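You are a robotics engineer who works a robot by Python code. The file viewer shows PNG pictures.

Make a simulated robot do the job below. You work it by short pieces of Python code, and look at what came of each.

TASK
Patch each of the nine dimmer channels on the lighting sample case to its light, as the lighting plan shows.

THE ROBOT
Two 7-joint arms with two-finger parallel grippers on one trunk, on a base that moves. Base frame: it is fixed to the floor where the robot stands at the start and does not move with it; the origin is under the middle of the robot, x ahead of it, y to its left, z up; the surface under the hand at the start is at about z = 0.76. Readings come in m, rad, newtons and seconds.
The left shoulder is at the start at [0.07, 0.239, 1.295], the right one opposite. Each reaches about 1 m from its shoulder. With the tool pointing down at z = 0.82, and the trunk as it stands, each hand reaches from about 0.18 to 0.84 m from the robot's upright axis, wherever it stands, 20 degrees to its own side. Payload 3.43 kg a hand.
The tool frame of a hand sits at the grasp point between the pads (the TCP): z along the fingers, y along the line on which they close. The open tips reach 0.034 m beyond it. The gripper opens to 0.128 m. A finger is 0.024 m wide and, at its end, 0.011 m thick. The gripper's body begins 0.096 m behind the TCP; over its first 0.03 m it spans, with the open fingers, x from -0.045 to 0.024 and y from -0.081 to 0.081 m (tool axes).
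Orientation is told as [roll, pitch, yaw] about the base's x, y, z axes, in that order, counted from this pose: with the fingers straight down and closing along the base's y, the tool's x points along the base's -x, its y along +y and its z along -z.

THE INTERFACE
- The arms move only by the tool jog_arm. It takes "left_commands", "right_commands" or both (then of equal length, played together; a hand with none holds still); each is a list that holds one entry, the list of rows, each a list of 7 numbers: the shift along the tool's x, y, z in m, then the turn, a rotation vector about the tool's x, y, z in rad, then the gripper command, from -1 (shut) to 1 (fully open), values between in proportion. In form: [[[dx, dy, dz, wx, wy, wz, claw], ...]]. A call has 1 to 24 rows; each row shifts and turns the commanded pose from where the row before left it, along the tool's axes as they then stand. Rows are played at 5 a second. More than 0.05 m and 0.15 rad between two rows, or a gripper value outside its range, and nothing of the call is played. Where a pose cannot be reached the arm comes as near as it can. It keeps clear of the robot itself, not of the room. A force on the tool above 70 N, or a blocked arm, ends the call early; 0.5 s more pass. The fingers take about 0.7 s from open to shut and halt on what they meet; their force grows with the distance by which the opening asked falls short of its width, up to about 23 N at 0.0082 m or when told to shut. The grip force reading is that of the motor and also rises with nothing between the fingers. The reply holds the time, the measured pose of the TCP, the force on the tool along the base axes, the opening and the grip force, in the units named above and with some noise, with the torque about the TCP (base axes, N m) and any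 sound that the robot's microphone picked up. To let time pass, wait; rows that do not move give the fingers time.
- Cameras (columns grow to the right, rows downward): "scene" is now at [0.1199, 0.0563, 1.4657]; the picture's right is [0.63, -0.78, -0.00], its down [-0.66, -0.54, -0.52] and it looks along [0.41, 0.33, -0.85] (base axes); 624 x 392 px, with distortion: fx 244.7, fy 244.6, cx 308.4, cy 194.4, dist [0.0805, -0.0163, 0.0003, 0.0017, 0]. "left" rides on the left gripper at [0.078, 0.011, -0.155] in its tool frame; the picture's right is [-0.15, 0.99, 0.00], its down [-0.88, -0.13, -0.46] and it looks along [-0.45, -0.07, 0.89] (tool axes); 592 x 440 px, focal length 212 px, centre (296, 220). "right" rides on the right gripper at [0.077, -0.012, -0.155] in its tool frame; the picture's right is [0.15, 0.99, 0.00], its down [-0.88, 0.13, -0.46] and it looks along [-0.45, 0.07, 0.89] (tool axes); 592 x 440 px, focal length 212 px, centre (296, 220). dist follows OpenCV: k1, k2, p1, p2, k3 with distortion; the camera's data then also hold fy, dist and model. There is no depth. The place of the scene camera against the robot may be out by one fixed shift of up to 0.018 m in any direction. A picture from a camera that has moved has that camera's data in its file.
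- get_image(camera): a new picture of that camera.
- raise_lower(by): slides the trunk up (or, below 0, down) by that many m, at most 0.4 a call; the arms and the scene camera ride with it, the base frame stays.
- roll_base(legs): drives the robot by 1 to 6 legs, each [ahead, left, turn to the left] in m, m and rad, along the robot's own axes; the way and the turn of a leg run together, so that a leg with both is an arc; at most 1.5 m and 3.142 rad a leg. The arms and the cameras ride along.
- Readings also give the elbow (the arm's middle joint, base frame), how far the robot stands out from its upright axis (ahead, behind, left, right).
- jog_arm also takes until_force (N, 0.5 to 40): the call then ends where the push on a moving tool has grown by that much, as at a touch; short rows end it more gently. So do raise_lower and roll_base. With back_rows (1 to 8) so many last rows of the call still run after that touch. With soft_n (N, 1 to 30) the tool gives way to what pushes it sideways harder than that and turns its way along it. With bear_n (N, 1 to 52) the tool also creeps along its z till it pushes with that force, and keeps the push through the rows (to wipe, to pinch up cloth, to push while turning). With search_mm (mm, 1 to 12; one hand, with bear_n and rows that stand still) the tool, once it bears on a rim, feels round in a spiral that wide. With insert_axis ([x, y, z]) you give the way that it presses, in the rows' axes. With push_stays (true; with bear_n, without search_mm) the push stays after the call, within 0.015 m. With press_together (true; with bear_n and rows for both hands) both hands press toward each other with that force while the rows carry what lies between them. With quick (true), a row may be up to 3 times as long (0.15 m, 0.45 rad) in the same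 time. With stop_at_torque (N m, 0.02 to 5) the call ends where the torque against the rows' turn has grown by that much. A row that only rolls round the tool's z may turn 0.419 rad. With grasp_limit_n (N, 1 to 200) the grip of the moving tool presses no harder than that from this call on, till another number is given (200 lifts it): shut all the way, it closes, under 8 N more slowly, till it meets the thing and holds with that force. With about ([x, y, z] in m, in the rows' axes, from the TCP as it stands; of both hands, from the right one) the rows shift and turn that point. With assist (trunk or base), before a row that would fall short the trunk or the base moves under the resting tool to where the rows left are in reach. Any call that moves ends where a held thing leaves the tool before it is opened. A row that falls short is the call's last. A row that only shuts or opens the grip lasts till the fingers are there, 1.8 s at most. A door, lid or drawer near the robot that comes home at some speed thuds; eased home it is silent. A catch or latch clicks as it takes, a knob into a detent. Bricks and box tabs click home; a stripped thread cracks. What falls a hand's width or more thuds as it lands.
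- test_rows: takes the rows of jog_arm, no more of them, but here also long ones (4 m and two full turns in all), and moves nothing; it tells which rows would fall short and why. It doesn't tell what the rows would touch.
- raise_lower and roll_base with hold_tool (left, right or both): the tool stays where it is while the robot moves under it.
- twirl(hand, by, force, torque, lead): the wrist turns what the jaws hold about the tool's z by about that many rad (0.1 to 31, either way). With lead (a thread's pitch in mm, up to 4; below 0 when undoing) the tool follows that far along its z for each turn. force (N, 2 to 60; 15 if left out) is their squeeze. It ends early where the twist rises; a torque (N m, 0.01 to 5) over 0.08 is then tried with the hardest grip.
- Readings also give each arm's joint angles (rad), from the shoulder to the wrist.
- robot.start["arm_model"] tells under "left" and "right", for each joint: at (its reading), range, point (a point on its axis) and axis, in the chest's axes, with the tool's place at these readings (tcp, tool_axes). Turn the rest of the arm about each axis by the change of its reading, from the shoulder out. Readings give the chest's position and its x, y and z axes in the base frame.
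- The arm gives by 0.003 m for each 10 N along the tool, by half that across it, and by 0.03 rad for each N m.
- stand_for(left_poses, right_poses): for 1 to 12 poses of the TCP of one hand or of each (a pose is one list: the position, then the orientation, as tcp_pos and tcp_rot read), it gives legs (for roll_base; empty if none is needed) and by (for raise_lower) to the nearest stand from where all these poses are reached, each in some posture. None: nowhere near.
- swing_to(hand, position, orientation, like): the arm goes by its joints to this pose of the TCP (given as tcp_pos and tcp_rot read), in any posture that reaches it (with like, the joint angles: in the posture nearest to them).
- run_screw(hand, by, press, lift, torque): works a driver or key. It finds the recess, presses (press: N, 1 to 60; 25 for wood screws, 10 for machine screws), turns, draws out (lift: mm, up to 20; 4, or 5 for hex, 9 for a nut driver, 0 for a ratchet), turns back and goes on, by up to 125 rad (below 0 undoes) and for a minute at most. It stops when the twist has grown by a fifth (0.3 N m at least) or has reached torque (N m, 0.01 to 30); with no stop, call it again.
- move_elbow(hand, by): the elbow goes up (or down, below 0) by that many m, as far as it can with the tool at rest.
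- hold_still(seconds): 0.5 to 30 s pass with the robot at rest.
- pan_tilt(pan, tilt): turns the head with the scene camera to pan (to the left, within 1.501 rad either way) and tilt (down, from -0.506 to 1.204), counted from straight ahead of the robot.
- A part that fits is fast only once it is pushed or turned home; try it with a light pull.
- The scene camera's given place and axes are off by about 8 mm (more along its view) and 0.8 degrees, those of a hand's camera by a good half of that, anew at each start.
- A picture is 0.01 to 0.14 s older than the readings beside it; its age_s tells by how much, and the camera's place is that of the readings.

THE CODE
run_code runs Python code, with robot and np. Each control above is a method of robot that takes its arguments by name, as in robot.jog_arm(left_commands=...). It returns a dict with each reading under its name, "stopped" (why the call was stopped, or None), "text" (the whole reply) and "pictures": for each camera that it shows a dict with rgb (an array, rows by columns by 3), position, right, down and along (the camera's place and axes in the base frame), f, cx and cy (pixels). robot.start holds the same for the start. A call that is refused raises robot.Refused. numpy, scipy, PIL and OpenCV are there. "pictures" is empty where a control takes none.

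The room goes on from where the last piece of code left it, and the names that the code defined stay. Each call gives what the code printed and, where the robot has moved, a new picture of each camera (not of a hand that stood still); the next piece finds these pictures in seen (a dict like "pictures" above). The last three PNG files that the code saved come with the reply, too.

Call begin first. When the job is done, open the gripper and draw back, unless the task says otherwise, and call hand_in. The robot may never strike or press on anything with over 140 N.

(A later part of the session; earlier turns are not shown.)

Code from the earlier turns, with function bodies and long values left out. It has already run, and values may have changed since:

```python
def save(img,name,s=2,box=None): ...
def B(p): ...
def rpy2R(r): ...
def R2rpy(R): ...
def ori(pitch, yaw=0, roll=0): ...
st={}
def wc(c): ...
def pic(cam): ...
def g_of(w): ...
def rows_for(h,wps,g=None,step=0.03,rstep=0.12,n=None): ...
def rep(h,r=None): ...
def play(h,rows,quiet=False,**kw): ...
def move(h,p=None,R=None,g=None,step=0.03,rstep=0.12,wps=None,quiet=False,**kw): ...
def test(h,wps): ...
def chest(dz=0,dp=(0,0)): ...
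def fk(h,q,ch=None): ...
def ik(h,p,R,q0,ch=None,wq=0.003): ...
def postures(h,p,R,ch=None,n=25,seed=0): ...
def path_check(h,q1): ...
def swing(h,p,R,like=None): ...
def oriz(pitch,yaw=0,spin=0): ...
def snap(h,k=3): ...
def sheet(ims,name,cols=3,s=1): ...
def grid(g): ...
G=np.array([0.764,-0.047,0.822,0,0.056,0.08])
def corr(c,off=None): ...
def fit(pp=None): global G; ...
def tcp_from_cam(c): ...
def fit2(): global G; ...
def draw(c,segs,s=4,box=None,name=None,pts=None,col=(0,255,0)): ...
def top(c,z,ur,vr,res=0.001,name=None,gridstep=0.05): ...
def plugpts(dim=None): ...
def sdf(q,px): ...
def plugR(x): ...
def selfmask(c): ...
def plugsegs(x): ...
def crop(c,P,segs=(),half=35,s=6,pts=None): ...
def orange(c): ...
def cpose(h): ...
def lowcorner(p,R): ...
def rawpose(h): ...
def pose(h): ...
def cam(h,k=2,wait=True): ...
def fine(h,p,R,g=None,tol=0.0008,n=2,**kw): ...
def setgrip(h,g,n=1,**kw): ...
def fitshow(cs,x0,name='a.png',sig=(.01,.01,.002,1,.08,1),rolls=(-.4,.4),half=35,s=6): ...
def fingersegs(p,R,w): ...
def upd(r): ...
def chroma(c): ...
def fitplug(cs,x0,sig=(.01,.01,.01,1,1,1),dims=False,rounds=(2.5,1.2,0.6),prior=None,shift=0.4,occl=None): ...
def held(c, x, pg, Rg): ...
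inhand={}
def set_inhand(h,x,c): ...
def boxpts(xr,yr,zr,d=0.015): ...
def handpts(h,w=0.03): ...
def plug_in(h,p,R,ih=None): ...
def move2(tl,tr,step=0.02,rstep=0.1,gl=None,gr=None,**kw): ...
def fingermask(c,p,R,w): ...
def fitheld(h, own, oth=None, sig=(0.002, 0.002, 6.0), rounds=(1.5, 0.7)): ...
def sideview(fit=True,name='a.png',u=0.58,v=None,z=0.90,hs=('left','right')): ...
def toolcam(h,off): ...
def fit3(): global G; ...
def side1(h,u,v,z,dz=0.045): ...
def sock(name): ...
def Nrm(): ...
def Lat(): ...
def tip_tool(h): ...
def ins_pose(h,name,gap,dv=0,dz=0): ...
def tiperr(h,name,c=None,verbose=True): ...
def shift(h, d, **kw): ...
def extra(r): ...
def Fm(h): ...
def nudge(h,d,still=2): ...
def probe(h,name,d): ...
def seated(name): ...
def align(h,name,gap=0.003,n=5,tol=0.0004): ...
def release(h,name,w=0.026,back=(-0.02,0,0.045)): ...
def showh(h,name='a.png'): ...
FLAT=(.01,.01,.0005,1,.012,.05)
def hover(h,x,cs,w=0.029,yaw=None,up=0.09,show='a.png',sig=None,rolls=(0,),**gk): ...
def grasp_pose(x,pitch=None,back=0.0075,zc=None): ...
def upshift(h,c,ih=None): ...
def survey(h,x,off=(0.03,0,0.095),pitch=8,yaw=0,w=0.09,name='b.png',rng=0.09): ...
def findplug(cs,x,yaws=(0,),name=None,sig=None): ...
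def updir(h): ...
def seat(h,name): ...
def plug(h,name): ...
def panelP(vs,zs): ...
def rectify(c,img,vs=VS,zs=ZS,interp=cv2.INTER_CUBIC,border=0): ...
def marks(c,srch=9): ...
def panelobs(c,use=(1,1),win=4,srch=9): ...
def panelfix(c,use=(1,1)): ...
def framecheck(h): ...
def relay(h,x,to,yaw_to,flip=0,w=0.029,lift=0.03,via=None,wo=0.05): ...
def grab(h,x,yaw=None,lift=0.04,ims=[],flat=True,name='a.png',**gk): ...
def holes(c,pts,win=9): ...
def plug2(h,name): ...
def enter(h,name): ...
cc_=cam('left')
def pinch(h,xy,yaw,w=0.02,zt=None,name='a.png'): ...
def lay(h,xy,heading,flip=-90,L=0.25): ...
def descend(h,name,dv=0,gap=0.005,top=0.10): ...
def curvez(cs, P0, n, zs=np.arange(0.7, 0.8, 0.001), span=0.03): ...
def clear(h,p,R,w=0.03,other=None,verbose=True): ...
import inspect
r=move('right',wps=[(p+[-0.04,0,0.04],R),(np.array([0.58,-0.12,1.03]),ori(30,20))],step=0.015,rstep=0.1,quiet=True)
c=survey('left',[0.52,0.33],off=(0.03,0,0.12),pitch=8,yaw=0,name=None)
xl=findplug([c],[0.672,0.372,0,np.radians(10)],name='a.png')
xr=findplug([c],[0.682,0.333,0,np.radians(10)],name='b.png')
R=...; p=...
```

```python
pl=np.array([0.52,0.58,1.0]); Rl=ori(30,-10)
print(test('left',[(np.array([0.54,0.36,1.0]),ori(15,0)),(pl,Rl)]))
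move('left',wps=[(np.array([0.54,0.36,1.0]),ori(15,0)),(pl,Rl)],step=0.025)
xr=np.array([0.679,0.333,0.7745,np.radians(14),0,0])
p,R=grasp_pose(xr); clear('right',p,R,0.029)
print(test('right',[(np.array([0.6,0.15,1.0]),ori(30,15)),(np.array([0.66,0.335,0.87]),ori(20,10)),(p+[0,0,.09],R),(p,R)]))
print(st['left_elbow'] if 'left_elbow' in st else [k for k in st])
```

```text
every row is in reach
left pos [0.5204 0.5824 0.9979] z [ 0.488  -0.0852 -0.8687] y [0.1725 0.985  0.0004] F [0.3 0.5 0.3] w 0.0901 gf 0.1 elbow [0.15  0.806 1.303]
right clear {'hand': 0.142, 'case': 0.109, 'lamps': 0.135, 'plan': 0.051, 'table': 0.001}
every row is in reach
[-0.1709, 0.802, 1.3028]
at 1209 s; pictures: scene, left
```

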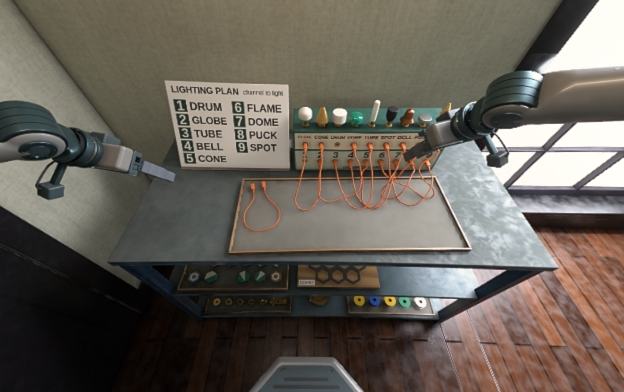

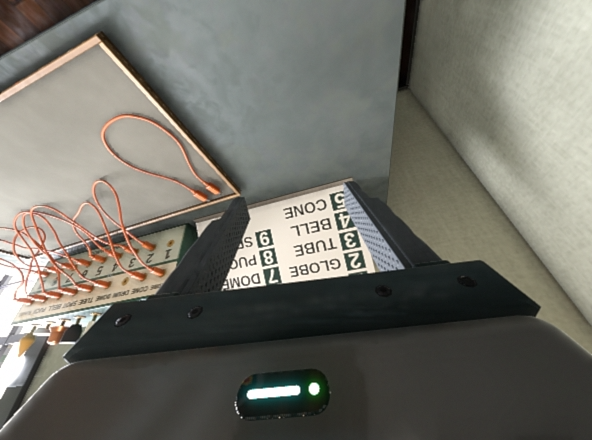

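```python
move('right',np.array([0.58,0.15,1.0]),ori(30,15),step=0.025,g=g_of(0.09))
cs=survey('right',[0.675,0.35],off=(-0.01,0,0.09),pitch=15,yaw=10,name='b.png')
rep('right')
xl=findplug([cs],[0.668,0.372,0,np.radians(15)])
xr=findplug([cs],[0.679,0.333,0,np.radians(14)])
sheet([crop(cs,x[:3],plugsegs(x)) for x in(xl,xr)]+[crop(cs,x[:3]) for x in(xl,xr)],'a.png',4)
```

```text
right pos [0.5813 0.1508 0.9971] z [ 0.4789  0.122  -0.8693] y [-0.2579  0.9662 -0.0065] F [-0.4  0.2 -1.1] w 0.0903 gf 0.1 elbow [ 0.42  -0.189  1.338]
right pos [0.6609 0.3493 0.8669] z [ 0.2578  0.0465 -0.9651] y [-0.1719  0.9851  0.0015] F [ 0.5 -0.2  1.1] w 0.0903 gf 0.0 elbow [0.391 0.083 1.2  ]
found [0.6658 0.3706 0.7751] [13.   0.4 -8.7] 0.187
found [0.6759 0.3324 0.775 ] [16.2  0.4  7.6] 0.162
at 1215 s; pictures: scene, right, b.png, a.png
```

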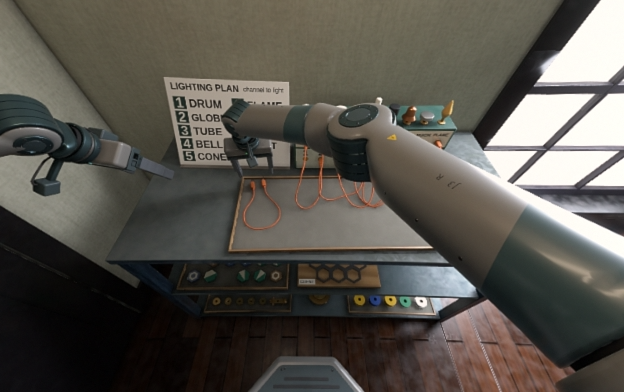

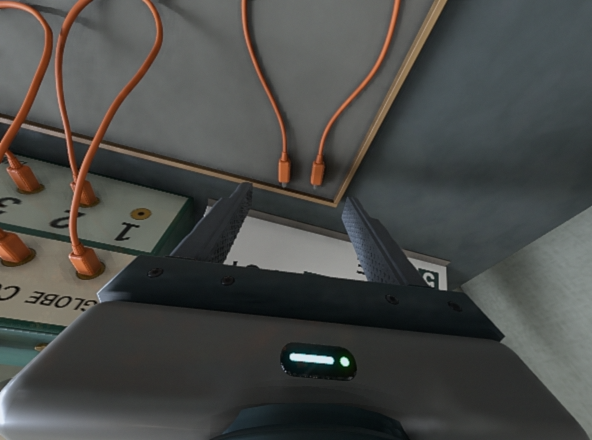

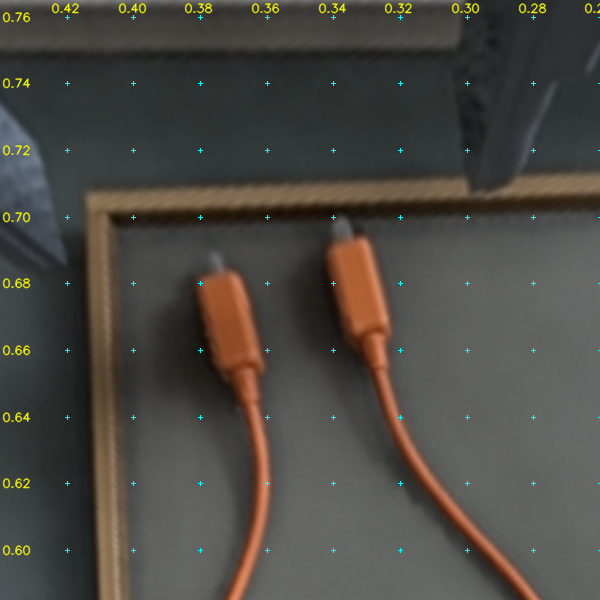

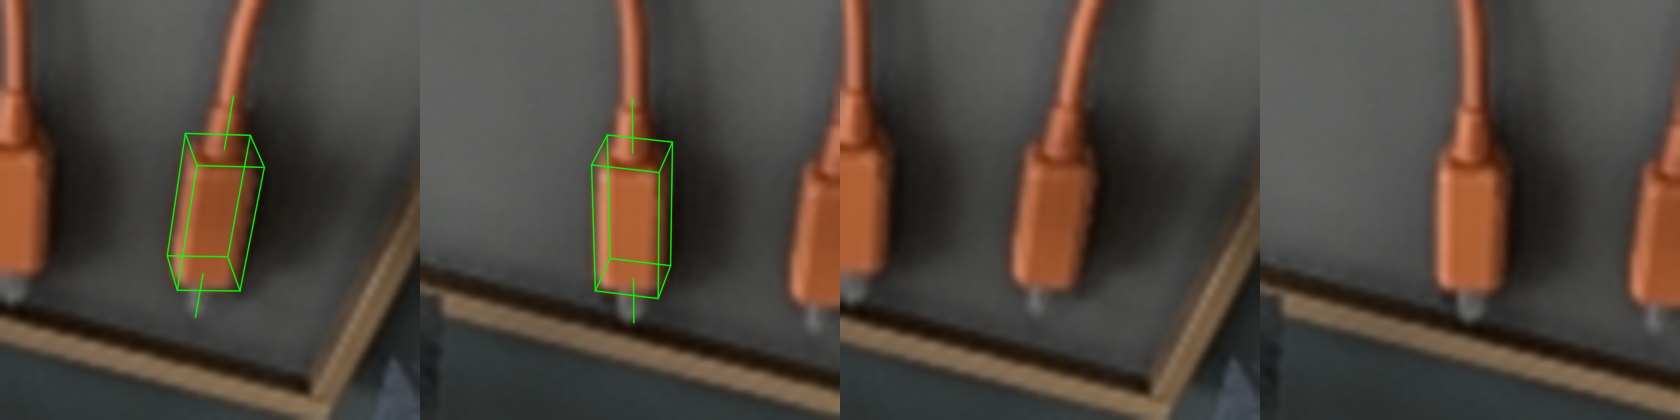

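```python
xr2,c2,ims=hover('right',xr,[cs],w=0.029)
print(xr2[:3],np.degrees(xr2[3:]))
```

```text
right clear {'hand': 0.146, 'case': 0.111, 'lamps': 0.135, 'plan': 0.053, 'table': 0.001}
plug [0.6749 0.3321 0.7772] deg [14.1  2.1  3. ] err 0.287
[0.6749 0.3321 0.7772] [14.071   2.0976  3.0374]
at 1217 s; pictures: scene, right, a.png
```

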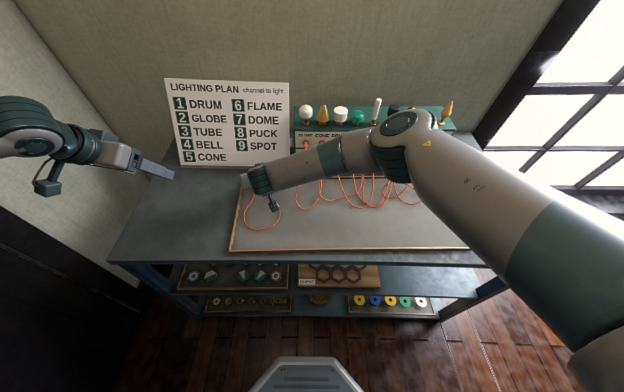

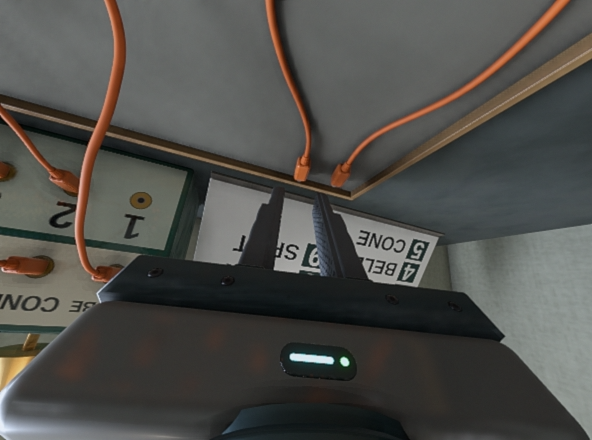

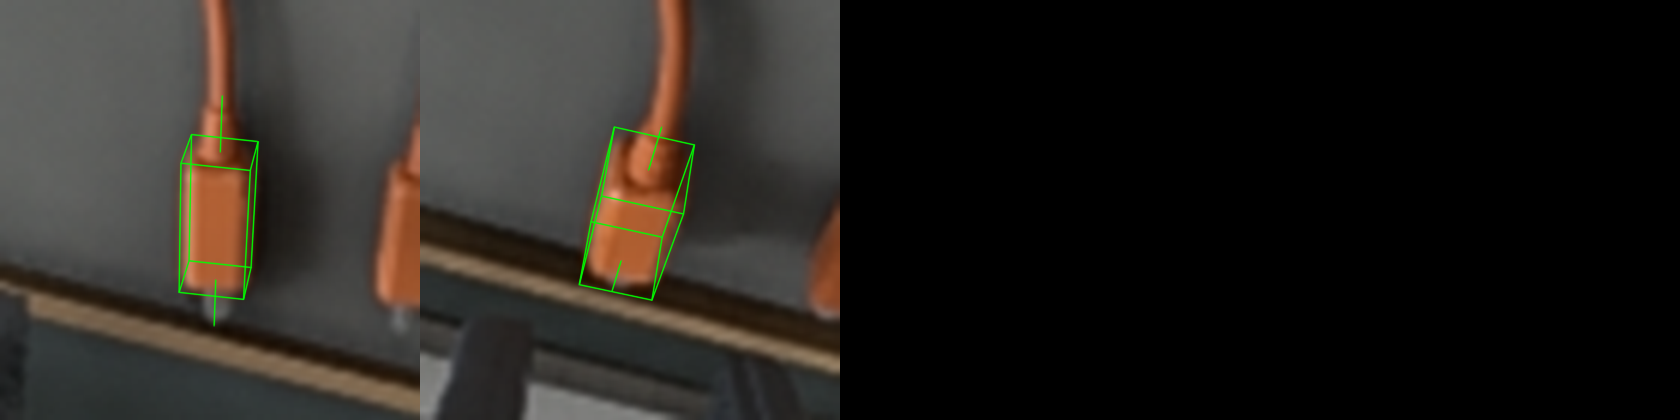

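```python
print(FLAT)
xa=findplug([c2],[0.676,0.3324,0,np.radians(15)])
xb=findplug([cs],[0.676,0.3324,0,np.radians(15)])
xc=findplug([cs,c2],[0.676,0.3324,0,np.radians(15)])
sheet([crop(c2,xa[:3],plugsegs(xa)),crop(c2,xb[:3],plugsegs(xb)),crop(c2,xc[:3],plugsegs(xc)),crop(cs,xc[:3],plugsegs(xc))],'a.png',4)
top(c2,0.7745,(0.6,0.72),(0.29,0.42),0.0002,'b.png',gridstep=.02);
```

```text
(0.01, 0.01, 0.0005, 1, 0.012, 0.05)
found [0.6771 0.3326 0.7761] [11.3  2.3 -0.7] 0.386
found [0.6759 0.3324 0.775 ] [16.2  0.4  7.6] 0.162
found [0.6749 0.3321 0.7772] [14.1  2.1  3. ] 0.287
at 1217 s; pictures: a.png, b.png
```

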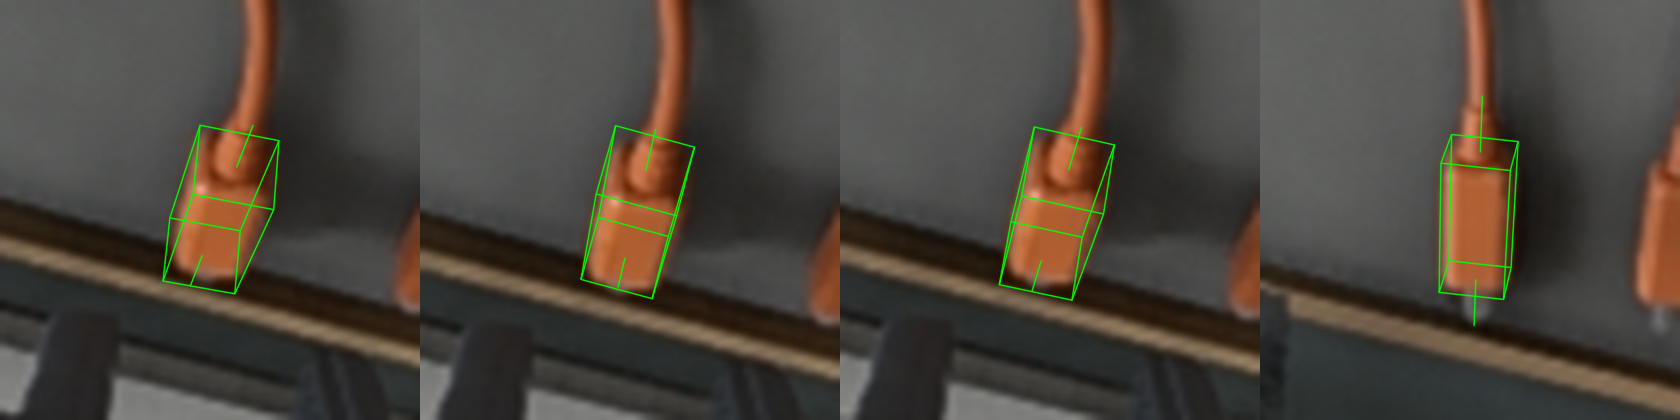

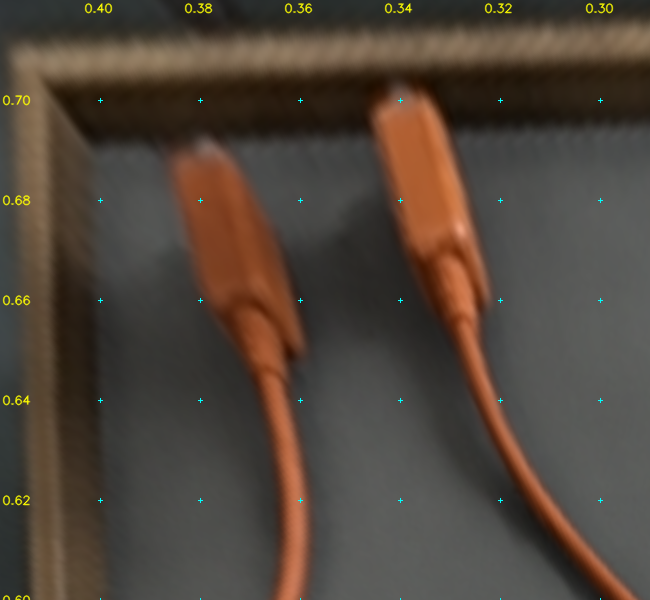

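```python
xg=np.array([0.6760,0.3324,0.7745,np.radians(15.3),0,0])
c4=grab('right',xg,ims=ims,name='a.png'); print(inhand['right'])
```

```text
at grasp [-0.0017  0.0002  0.0004]
inhand right [0.0018 0.     0.0364] 44.96992127739304
width 0.0122 upshift 3.0
[array([0.0018, 0.    , 0.0364]), np.float64(44.96992127739304)]
at 1224 s; pictures: scene, right, a.png
```

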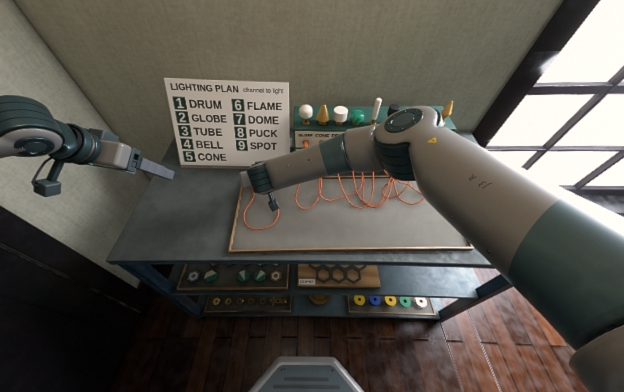

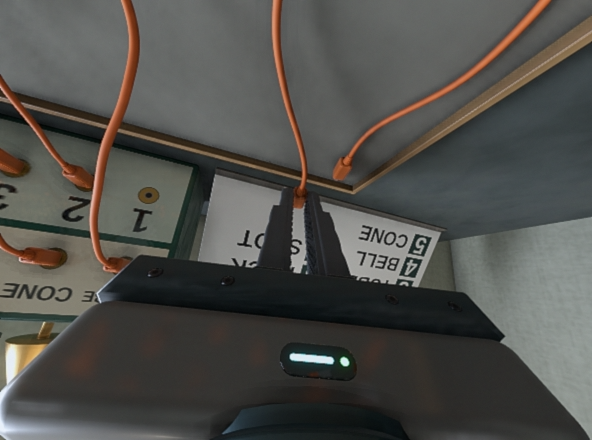

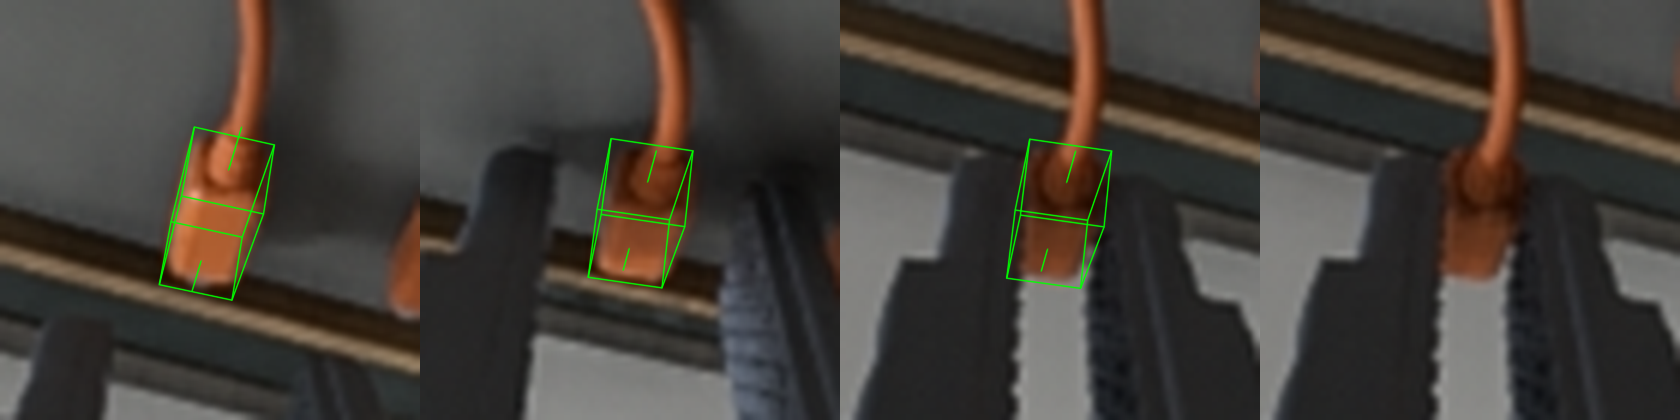

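```python
pgl,Rgl=grasp_pose(xl)
pr=np.array([0.645,0.205,0.915]); Rr=ori(45,35)
clear('right',pr,Rr,0.012,other=(pgl,Rgl)); clear('right',pr,Rr,0.012,other=(pgl+[0,0,.09],Rgl))
p,R=pose('right')
wps=[(p+[-0.005,-0.02,0.05],ori(45,20)),(pr,Rr)]
print(test('right',wps))
move('right',wps=wps,step=0.008,rstep=0.05)
cr=cam('right'); top(cr,0.7745,(0.45,0.72),(0.1,0.44),0.0005,'b.png',gridstep=.02)
x4=plug_in('right',cr['p2'],cr['R2']); sheet([crop(cr,x4[:3],plugsegs(x4)),crop(cr,x4[:3])],'a.png',2); print(upshift('right',cr)[0])
```

```text
right clear {'hand': 0.051, 'case': 0.087, 'lamps': 0.094, 'plan': 0.099, 'table': 0.115}
right clear {'hand': 0.016, 'case': 0.087, 'lamps': 0.094, 'plan': 0.099, 'table': 0.115}
every row is in reach
right pos [0.6441 0.208  0.9163] z [ 0.5781  0.4045 -0.7087] y [-0.5763  0.8173 -0.0036] F [-0.3  0.4 -0.5] w 0.0122 gf 22.8 elbow [ 0.426 -0.163  1.273]
-5.204170427930421e-18
at 1229 s; pictures: scene, right, b.png, a.png
```

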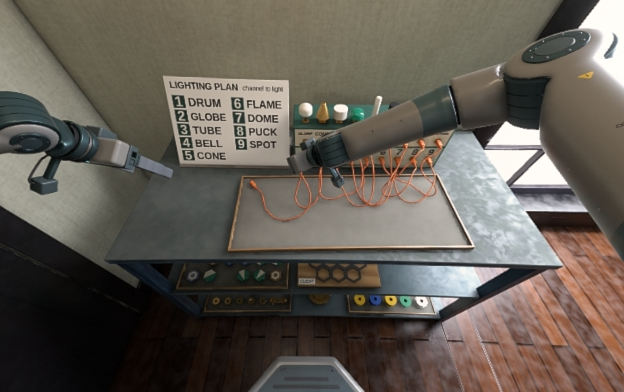

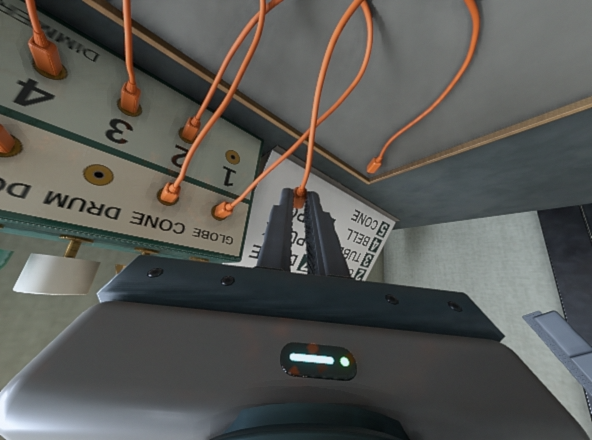

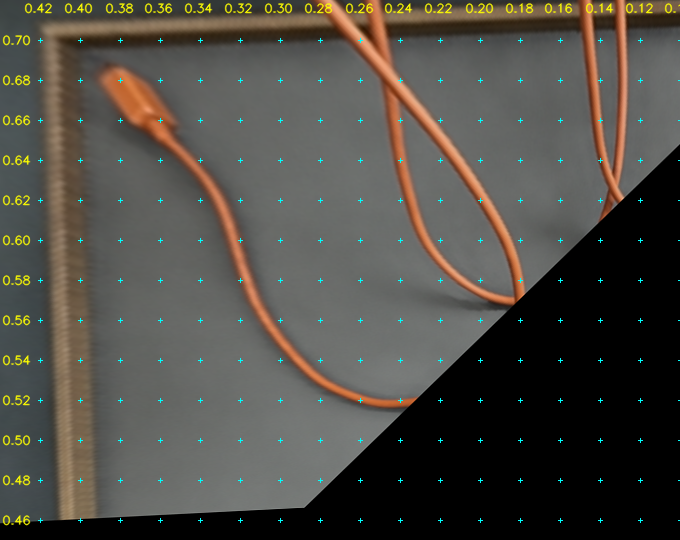

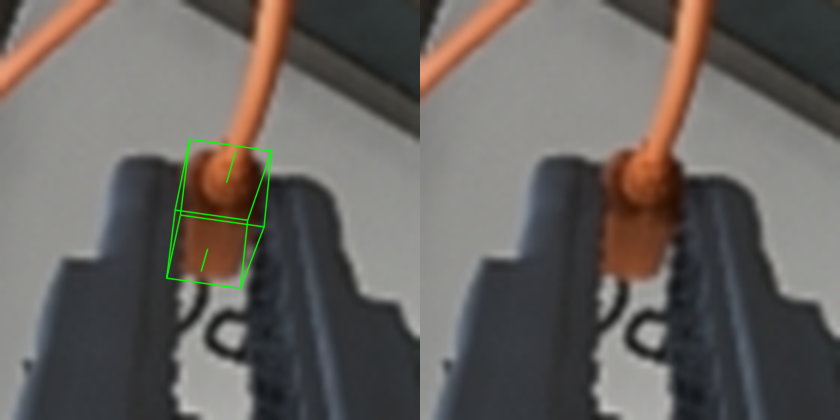

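```python
for dz in (0.1,0.05,0):
    p,R=ins_pose('right','L1',0.02,dv=0.045,dz=dz); clear('right',p,R,0.012)
p,R=ins_pose('right','L1',0.02,dv=0.045)
p0,R0=ins_pose('right','L1',0.0)
print(test('right',[(p+[0,0,.1],R),(p,R),(p0,R0)]))
move('right',p+[-0.035,0,0.10],R,step=0.008,rstep=0.06,quiet=True)
ok=descend('right','L1',dv=0.045,gap=0.02); print(ok)
```

```text
right clear {'hand': 0.22, 'case': 0.037, 'lamps': 0.044, 'plan': 0.065, 'table': 0.142}
right clear {'hand': 0.22, 'case': 0.037, 'lamps': 0.05, 'plan': 0.043, 'table': 0.092}
right clear {'hand': 0.225, 'case': 0.037, 'lamps': 0.083, 'plan': 0.021, 'table': 0.042}
every row is in reach
right L1 tip mm (in,left,up) [-15.5  46.3  84.9] by arm [-17.6  45.6  99.7] n 12 ang [ 0.6 29.6 -0.3] F [ 0.8 -0.1 -0.3]
right L1 tip mm (in,left,up) [-31.5  46.9  37.6] by arm [-33.1  47.3  52. ] n 12 ang [ 1.1 29.6 -0.4] F [-0.4 -0.1 -0.3]
right L1 tip mm (in,left,up) [-25.5  43.8   6.7] by arm [-27.4  43.7  22.4] n 5 ang [ 0.6 29.5 -0.4] F [-0.5 -0.2  0. ]
right L1 tip mm (in,left,up) [-24.9  43.3   0.8] by arm [-26.5  42.8  15.3] n 5 ang [ 0.7 29.  -0.5] F [1.  0.4 1.6]
stopped in row 4 (right hand): the force on the tool changed by as much as was asked; the commanded pose now lies on the row's line, as far along as the tool got
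False
at 1243 s; pictures: scene, right, a.png
```

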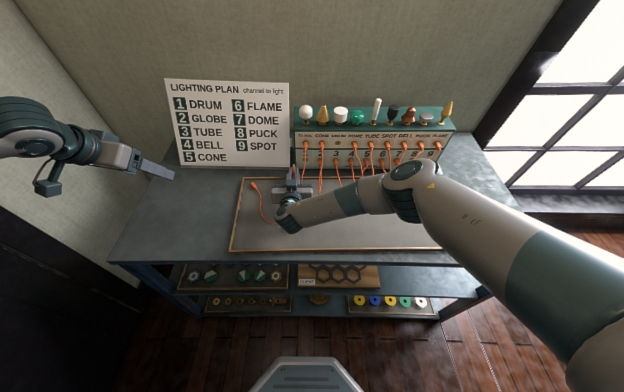

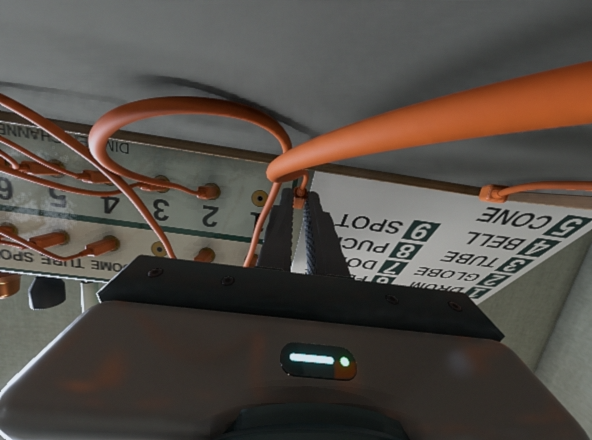

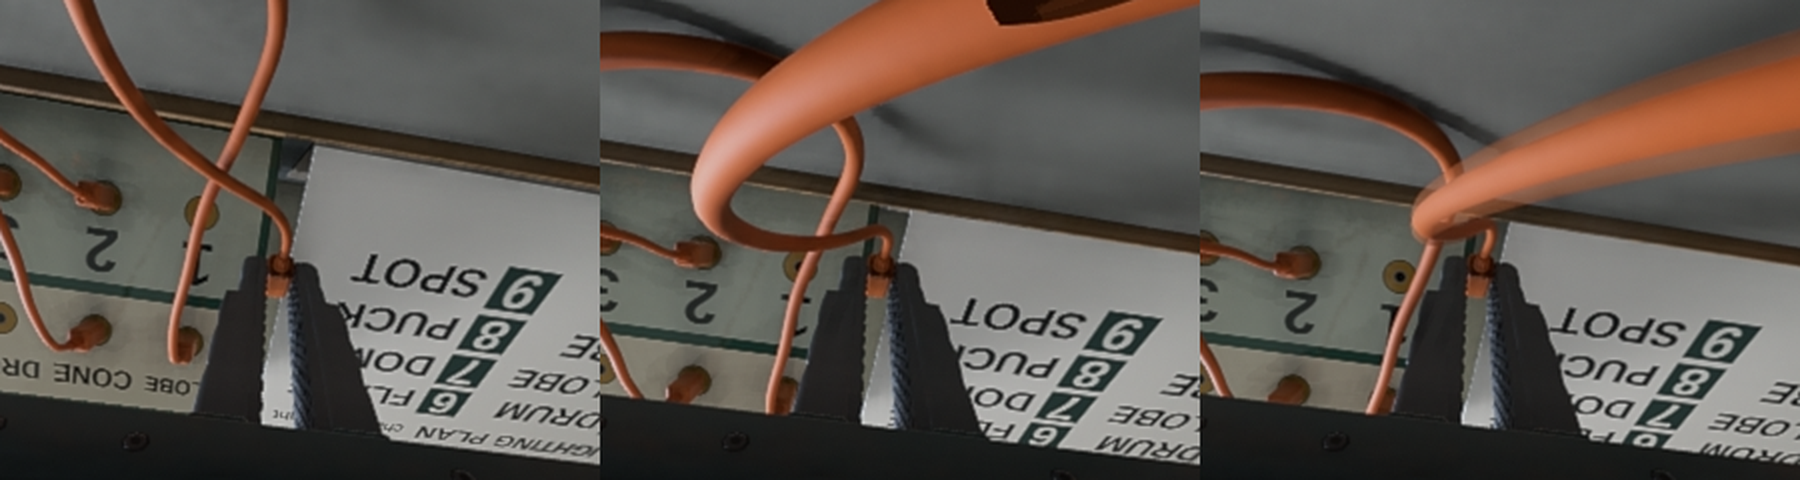

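```python
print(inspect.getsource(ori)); print(R0); print(inhand); rep('right')
print(pose('right'))
pp,RR=pose('right'); print('camera at',pp+RR@np.array([0.077,-0.012,-0.155]))
A_=pp+handpts('right',0.012)@RR.T; print('lowest hand point',A_[A_[:,2].argmin()])
import re
names=['c','cs','xl','xr','xa','xb','xc','xg','c2','c4','pl','Rl','pr','Rr','cr','x4','p0','R0','wps','ok','f','h','x','dz','k','e','F','r','p','R','im','ims','xr2','pgl','Rgl','pp','RR']
import types,dis
def globs(code):
    s={i.argval for i in dis.get_instructions(code) if i.opname=='LOAD_GLOBAL'}
    for k_ in code.co_consts:
        if isinstance(k_,types.CodeType): s|=globs(k_)
    return s
for n_,fn_ in list(globals().items()):
    if isinstance(fn_,types.FunctionType) and fn_.__globals__ is globals():
        u_=globs(fn_.__code__)&set(names)
        if u_: print(n_,u_)
```

```text
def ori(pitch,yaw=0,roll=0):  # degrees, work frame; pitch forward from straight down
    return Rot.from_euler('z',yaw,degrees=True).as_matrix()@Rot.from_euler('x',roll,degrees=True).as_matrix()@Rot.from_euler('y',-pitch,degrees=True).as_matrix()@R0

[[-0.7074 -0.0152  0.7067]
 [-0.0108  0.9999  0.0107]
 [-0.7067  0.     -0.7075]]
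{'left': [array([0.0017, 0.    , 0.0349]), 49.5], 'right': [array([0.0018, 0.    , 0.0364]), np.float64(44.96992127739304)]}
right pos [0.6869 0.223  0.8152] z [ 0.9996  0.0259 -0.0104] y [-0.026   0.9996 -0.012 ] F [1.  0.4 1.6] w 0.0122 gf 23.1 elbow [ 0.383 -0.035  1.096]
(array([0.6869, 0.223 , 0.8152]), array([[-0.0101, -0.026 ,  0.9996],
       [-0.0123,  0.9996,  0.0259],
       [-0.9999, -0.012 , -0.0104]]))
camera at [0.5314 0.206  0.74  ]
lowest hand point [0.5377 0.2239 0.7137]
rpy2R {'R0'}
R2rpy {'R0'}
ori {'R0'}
at 1243 s; pictures: none, as the robot has not moved
```

```python
R0=np.diag([-1.,1.,-1.])
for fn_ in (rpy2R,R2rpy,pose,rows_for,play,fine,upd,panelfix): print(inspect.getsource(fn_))
print(st['right_tcp_pos'],st['right_tcp_rot']); rep('right')
pp,RR=pose('right'); print('camera at',pp+RR@np.array([0.077,-0.012,-0.155]))
A_=pp+handpts('right',0.012)@RR.T; print('lowest hand point',A_[A_[:,2].argmin()])
cc_=pic('right'); print(cc_['position'],cc_['along'],tcp_from_cam(cc_))
```

```text
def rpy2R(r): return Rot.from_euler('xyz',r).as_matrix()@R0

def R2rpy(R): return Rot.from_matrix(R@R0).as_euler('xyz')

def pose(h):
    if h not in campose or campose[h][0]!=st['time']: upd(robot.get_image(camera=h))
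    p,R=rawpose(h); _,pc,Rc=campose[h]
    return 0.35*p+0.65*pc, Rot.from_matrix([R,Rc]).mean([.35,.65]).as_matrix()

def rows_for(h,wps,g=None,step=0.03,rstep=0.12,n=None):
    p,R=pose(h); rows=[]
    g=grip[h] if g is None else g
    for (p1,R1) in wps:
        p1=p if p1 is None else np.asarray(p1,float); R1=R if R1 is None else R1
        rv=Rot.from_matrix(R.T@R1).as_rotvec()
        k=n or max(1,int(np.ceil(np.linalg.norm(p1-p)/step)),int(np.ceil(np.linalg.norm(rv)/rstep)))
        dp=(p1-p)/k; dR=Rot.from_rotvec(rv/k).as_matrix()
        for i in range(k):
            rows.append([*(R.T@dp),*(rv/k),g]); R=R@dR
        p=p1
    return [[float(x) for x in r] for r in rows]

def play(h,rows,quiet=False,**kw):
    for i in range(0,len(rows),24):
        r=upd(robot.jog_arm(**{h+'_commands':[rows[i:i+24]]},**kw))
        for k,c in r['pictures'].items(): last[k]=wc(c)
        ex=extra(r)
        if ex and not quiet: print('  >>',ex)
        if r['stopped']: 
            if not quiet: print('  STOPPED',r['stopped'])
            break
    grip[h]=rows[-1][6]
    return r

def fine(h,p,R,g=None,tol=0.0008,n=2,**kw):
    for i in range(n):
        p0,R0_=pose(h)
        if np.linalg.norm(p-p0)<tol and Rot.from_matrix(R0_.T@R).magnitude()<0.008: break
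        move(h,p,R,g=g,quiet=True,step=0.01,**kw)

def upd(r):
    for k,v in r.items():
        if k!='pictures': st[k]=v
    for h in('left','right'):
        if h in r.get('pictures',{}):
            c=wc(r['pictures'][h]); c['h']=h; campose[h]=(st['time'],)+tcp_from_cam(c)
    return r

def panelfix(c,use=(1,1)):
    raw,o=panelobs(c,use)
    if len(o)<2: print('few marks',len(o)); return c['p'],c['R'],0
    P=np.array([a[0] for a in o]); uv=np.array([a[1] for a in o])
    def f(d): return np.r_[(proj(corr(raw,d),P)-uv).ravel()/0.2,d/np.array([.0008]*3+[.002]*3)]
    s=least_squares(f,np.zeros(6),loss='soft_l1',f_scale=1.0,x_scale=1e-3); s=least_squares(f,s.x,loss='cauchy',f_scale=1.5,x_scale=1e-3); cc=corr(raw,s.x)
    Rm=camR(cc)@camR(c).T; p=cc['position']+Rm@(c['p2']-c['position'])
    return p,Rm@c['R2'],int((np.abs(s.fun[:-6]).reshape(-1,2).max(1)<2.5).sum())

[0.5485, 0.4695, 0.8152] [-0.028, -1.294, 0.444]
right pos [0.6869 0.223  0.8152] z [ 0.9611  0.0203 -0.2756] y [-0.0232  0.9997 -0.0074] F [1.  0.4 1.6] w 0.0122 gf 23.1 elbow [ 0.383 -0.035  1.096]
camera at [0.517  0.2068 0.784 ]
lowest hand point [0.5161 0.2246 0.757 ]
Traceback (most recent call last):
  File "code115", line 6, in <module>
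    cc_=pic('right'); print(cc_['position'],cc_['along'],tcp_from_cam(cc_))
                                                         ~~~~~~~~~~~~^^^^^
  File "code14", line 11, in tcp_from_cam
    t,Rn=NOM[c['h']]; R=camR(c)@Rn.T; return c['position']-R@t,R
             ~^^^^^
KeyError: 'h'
at 1246 s; pictures: none, as the robot has not moved
```

```python
pp,RR=pose('right')
r=move('right',pp+[0,0,0.03],RR,step=0.005)
i1=cam('right')['rgb']
r=move('right',pp+[-0.0,0,0.07],ori(60,np.degrees(G[3])),step=0.006,rstep=0.04,until_force=5)
i2=cam('right')['rgb']
sheet([i1,i2],'a.png',2)
```

```text
right pos [0.6859 0.2245 0.8452] z [ 0.9636  0.019  -0.2667] y [-0.0218  0.9997 -0.0075] F [-0.3  0.2 -0.3] w 0.0122 gf 23.0 elbow [ 0.394 -0.047  1.114]
right pos [0.6859 0.2214 0.886 ] z [ 0.8647  0.0145 -0.502 ] y [-0.0156  0.9999  0.0021] F [ 0.4  1.2 -0.5] w 0.0122 gf 22.8 elbow [ 0.415 -0.071  1.174]
at 1252 s; pictures: scene, right, a.png
```

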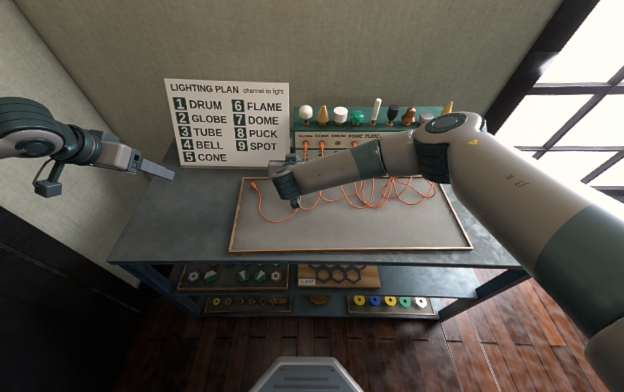

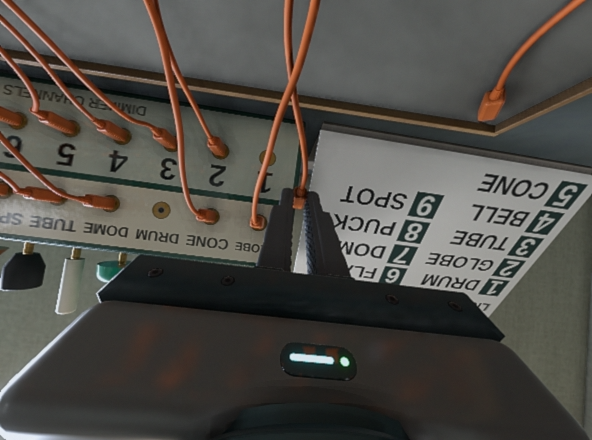

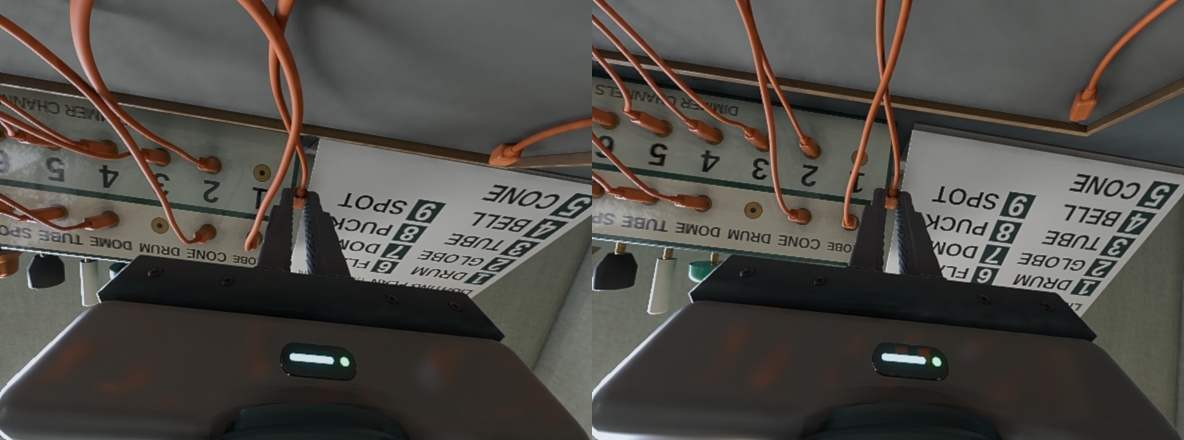

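```python
pa_,Ra_=ins_pose('right','L1',0.02,dv=0.045)
print(pa_,Ra_[:,2]); assert abs(Ra_[2,2]+0.707)<0.02
ok=descend('right','L1',dv=0.045,gap=0.02,top=0.075); print(ok)
sheet([showh('right',None)],'b.png',1)
```

```text
[0.6984 0.2261 0.8416] [ 0.7067  0.0107 -0.7075]
right L1 tip mm (in,left,up) [-19.3  45.7  76.2] by arm [-18.7  43.9  76.7] n 16 ang [-0.1  0.2 -0.1] F [-0.   0.2  0.2]
right L1 tip mm (in,left,up) [-19.5  46.8  50.4] by arm [-19.7  45.8  50.5] n 13 ang [0.3 0.1 0.2] F [-0.6  0.4 -0.2]
right L1 tip mm (in,left,up) [-20.3  46.   24.6] by arm [-20.   44.7  25.1] n 10 ang [0.3 0.1 0.1] F [ 0.4  0.1 -0.7]
right L1 tip mm (in,left,up) [-20.7  45.2  -1.5] by arm [-20.1  44.9  -1.9] n 7 ang [-0.2 -0.4  0.1] F [-0.2  0.1 -0.8]
True
at 1262 s; pictures: scene, right, a.png, b.png
```

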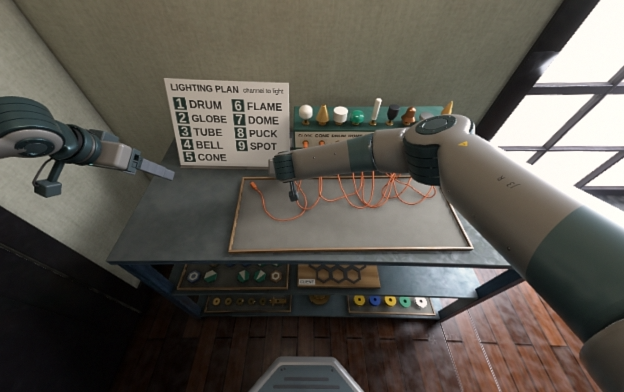

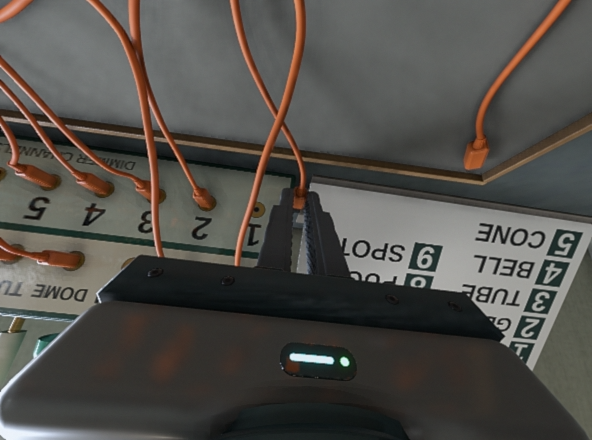

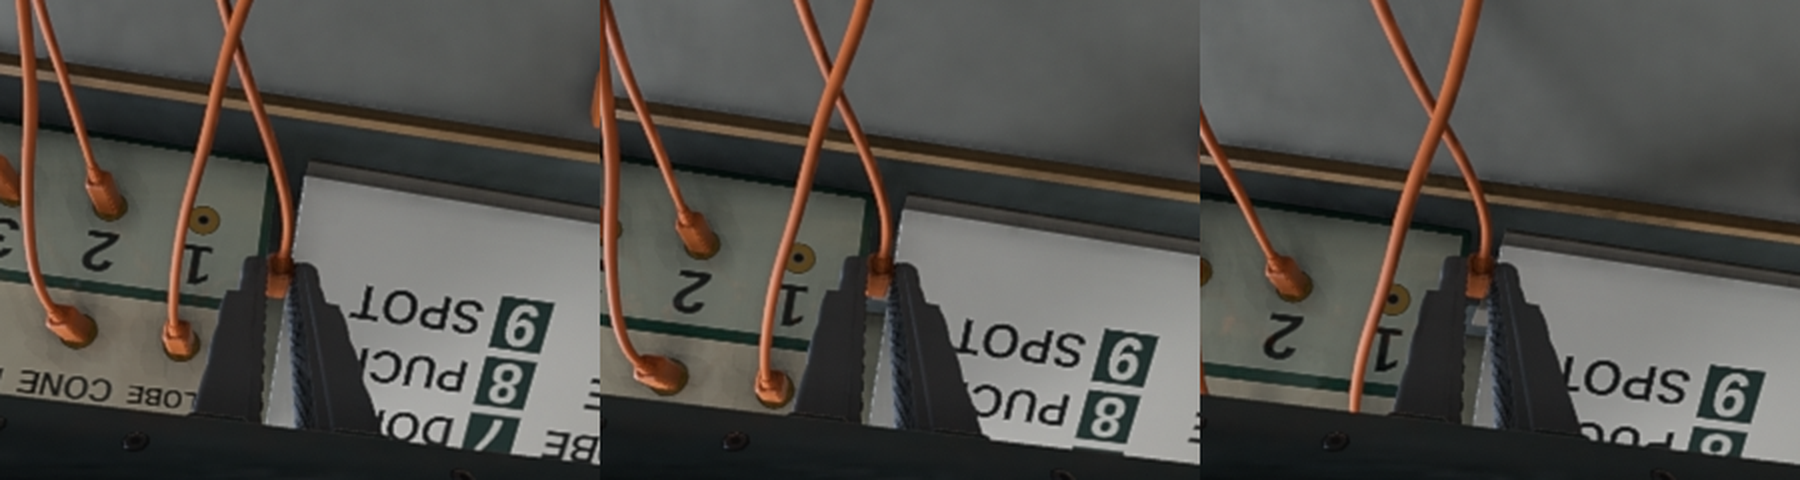

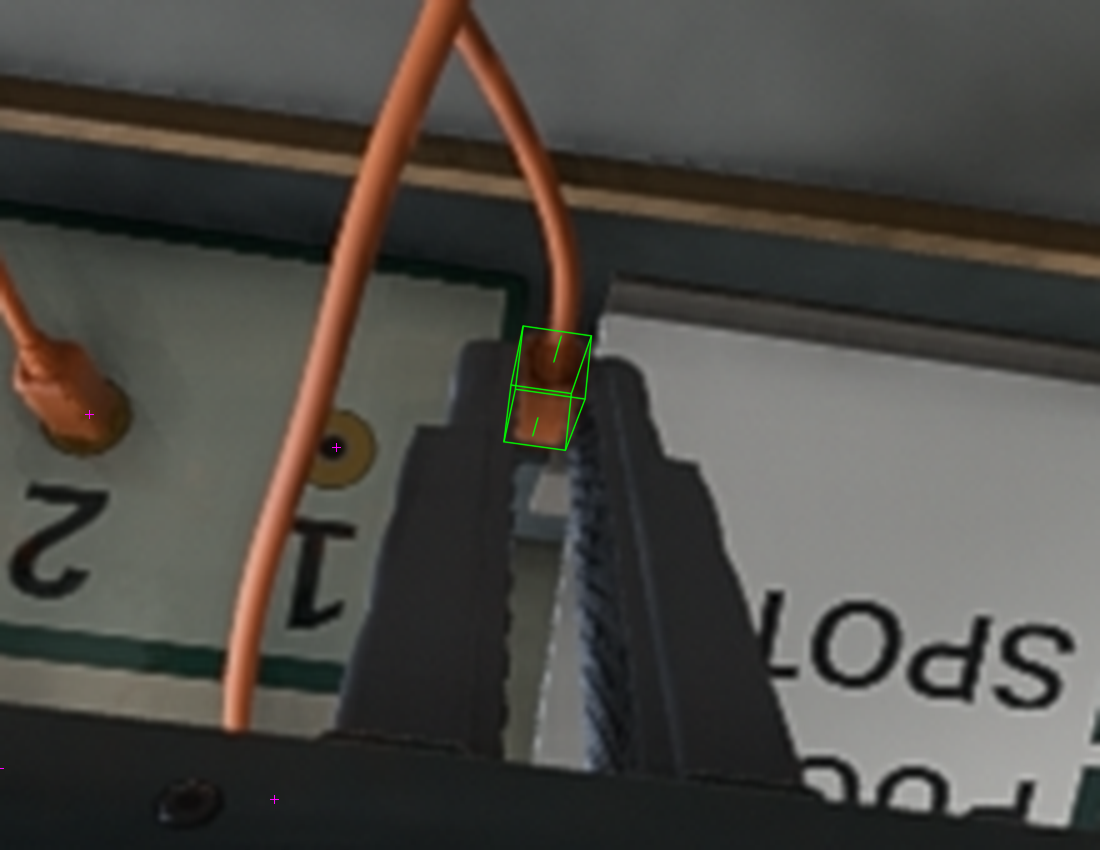

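```python
ims_=[]
for dv_,gap_ in ((0.022,0.016),(0.0,0.010)):
    pa_,Ra_=ins_pose('right','L1',gap_,dv=dv_)
    r=move('right',pa_,Ra_,step=0.004,until_force=4,quiet=True); e,c=tiperr('right','L1'); ims_.append(c['rgb'][0:300,130:480])
    if r['stopped']: print(r['stopped']); break
sheet(ims_,'a.png',2,2)
save(pic('scene')['rgb'],'b.png',5,(220,130,420,250))
```

```text
right L1 tip mm (in,left,up) [-15.5  23.2   0.8] by arm [-15.4  22.8   0.6] n 8 ang [-0.4  0.1  0. ] F [-0.1 -1.4 -0.4]
right L1 tip mm (in,left,up) [-9.8  0.8  2.7] by arm [-9.6  1.1  2.7] n 8 ang [ 0.2  0.  -0.1] F [-0.2  0.2 -0.2]
at 1266 s; pictures: scene, right, a.png, b.png
```

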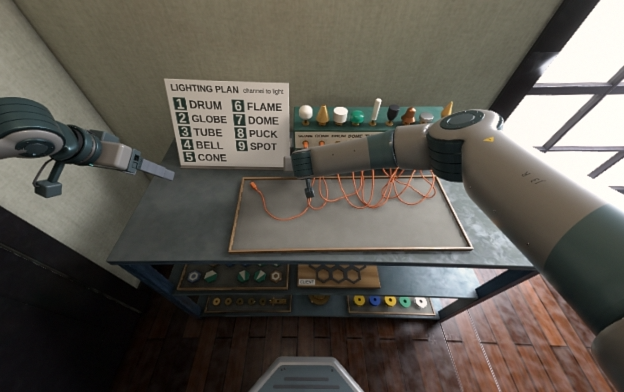

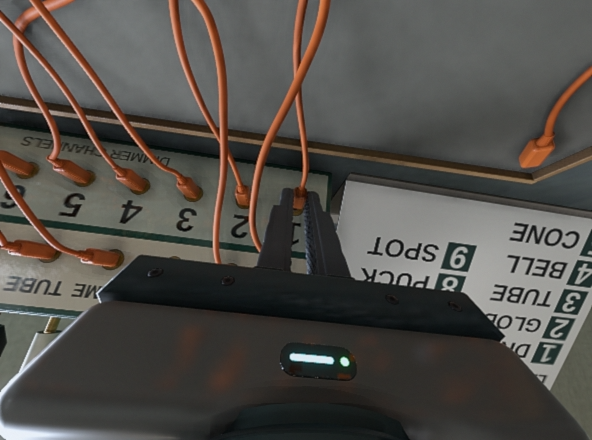

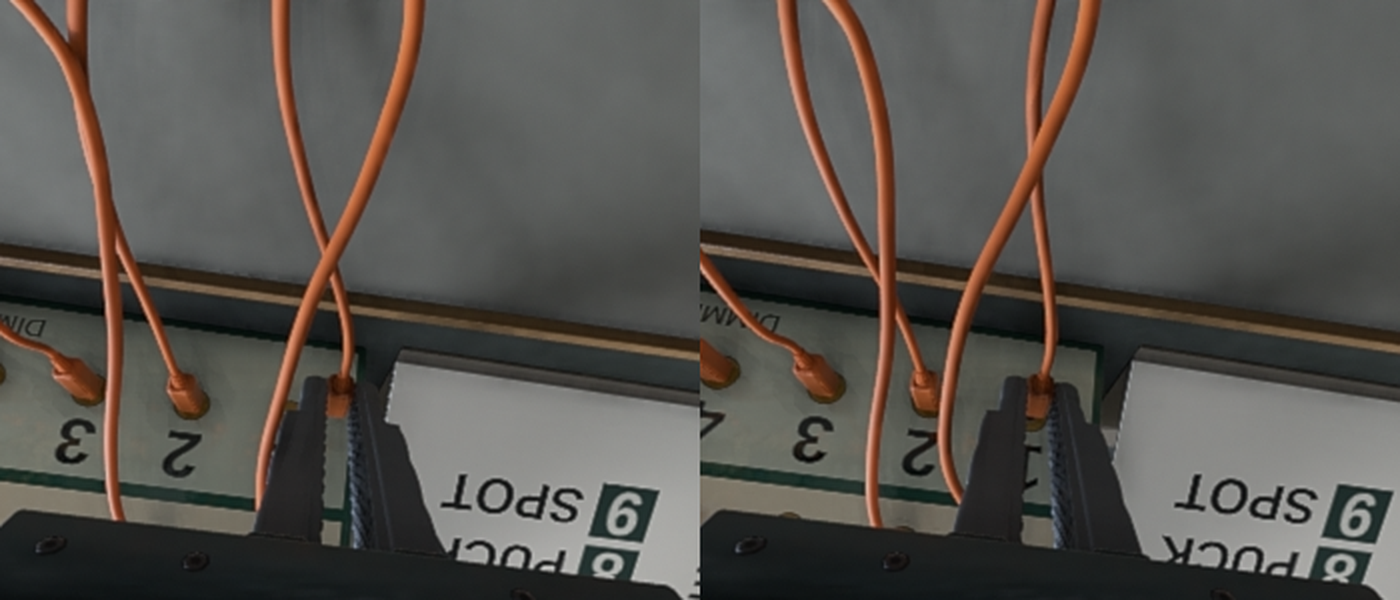

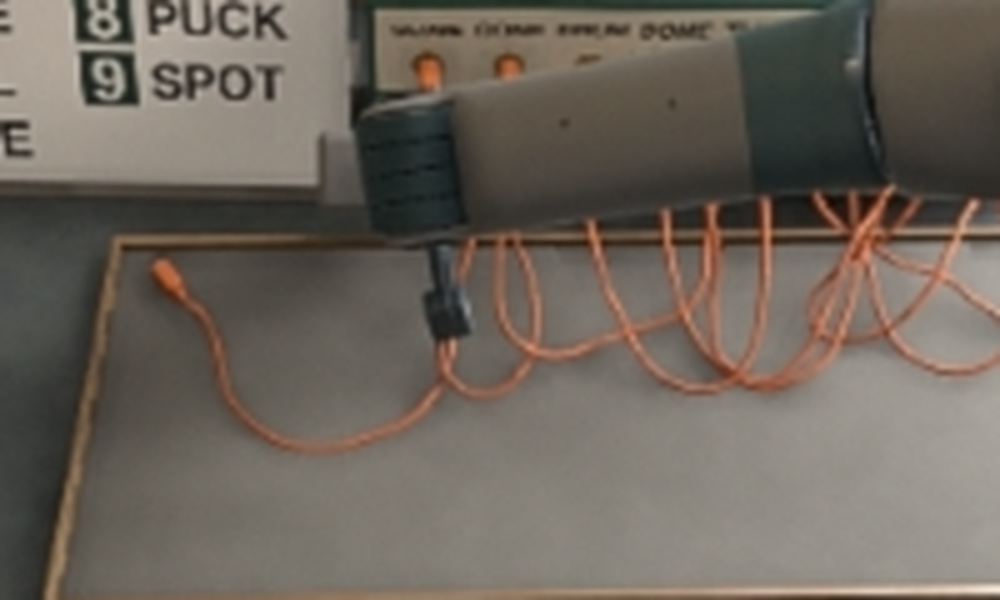

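```python
ok,im=plug2('right','L1'); print(ok); sheet([im],'a.png',1)
```

```text
aligned [-3.   0.1 -0. ] iters 4 F [-0.5  0.3 -0.5]
 touch [ 2.8 -0.4  0.1] F [-0.2  0.3 -0.4] True []
 pushed [ 8.9 -0.3  0.2] [-13.3  -2.2   2.5]
 depth/force: 3.1/-6 3.4/-8 4.6/-11 7.6/-8[heard: snap] 8.7/-10 8.9/-13 9.0/-7 9.1/0 9.1/3 8.6/-1
 snap True held True tip [ 8.6 -0.2  0.3] [-1.2 -0.2 -1.1]
True
at 1285 s; pictures: scene, right, a.png
```

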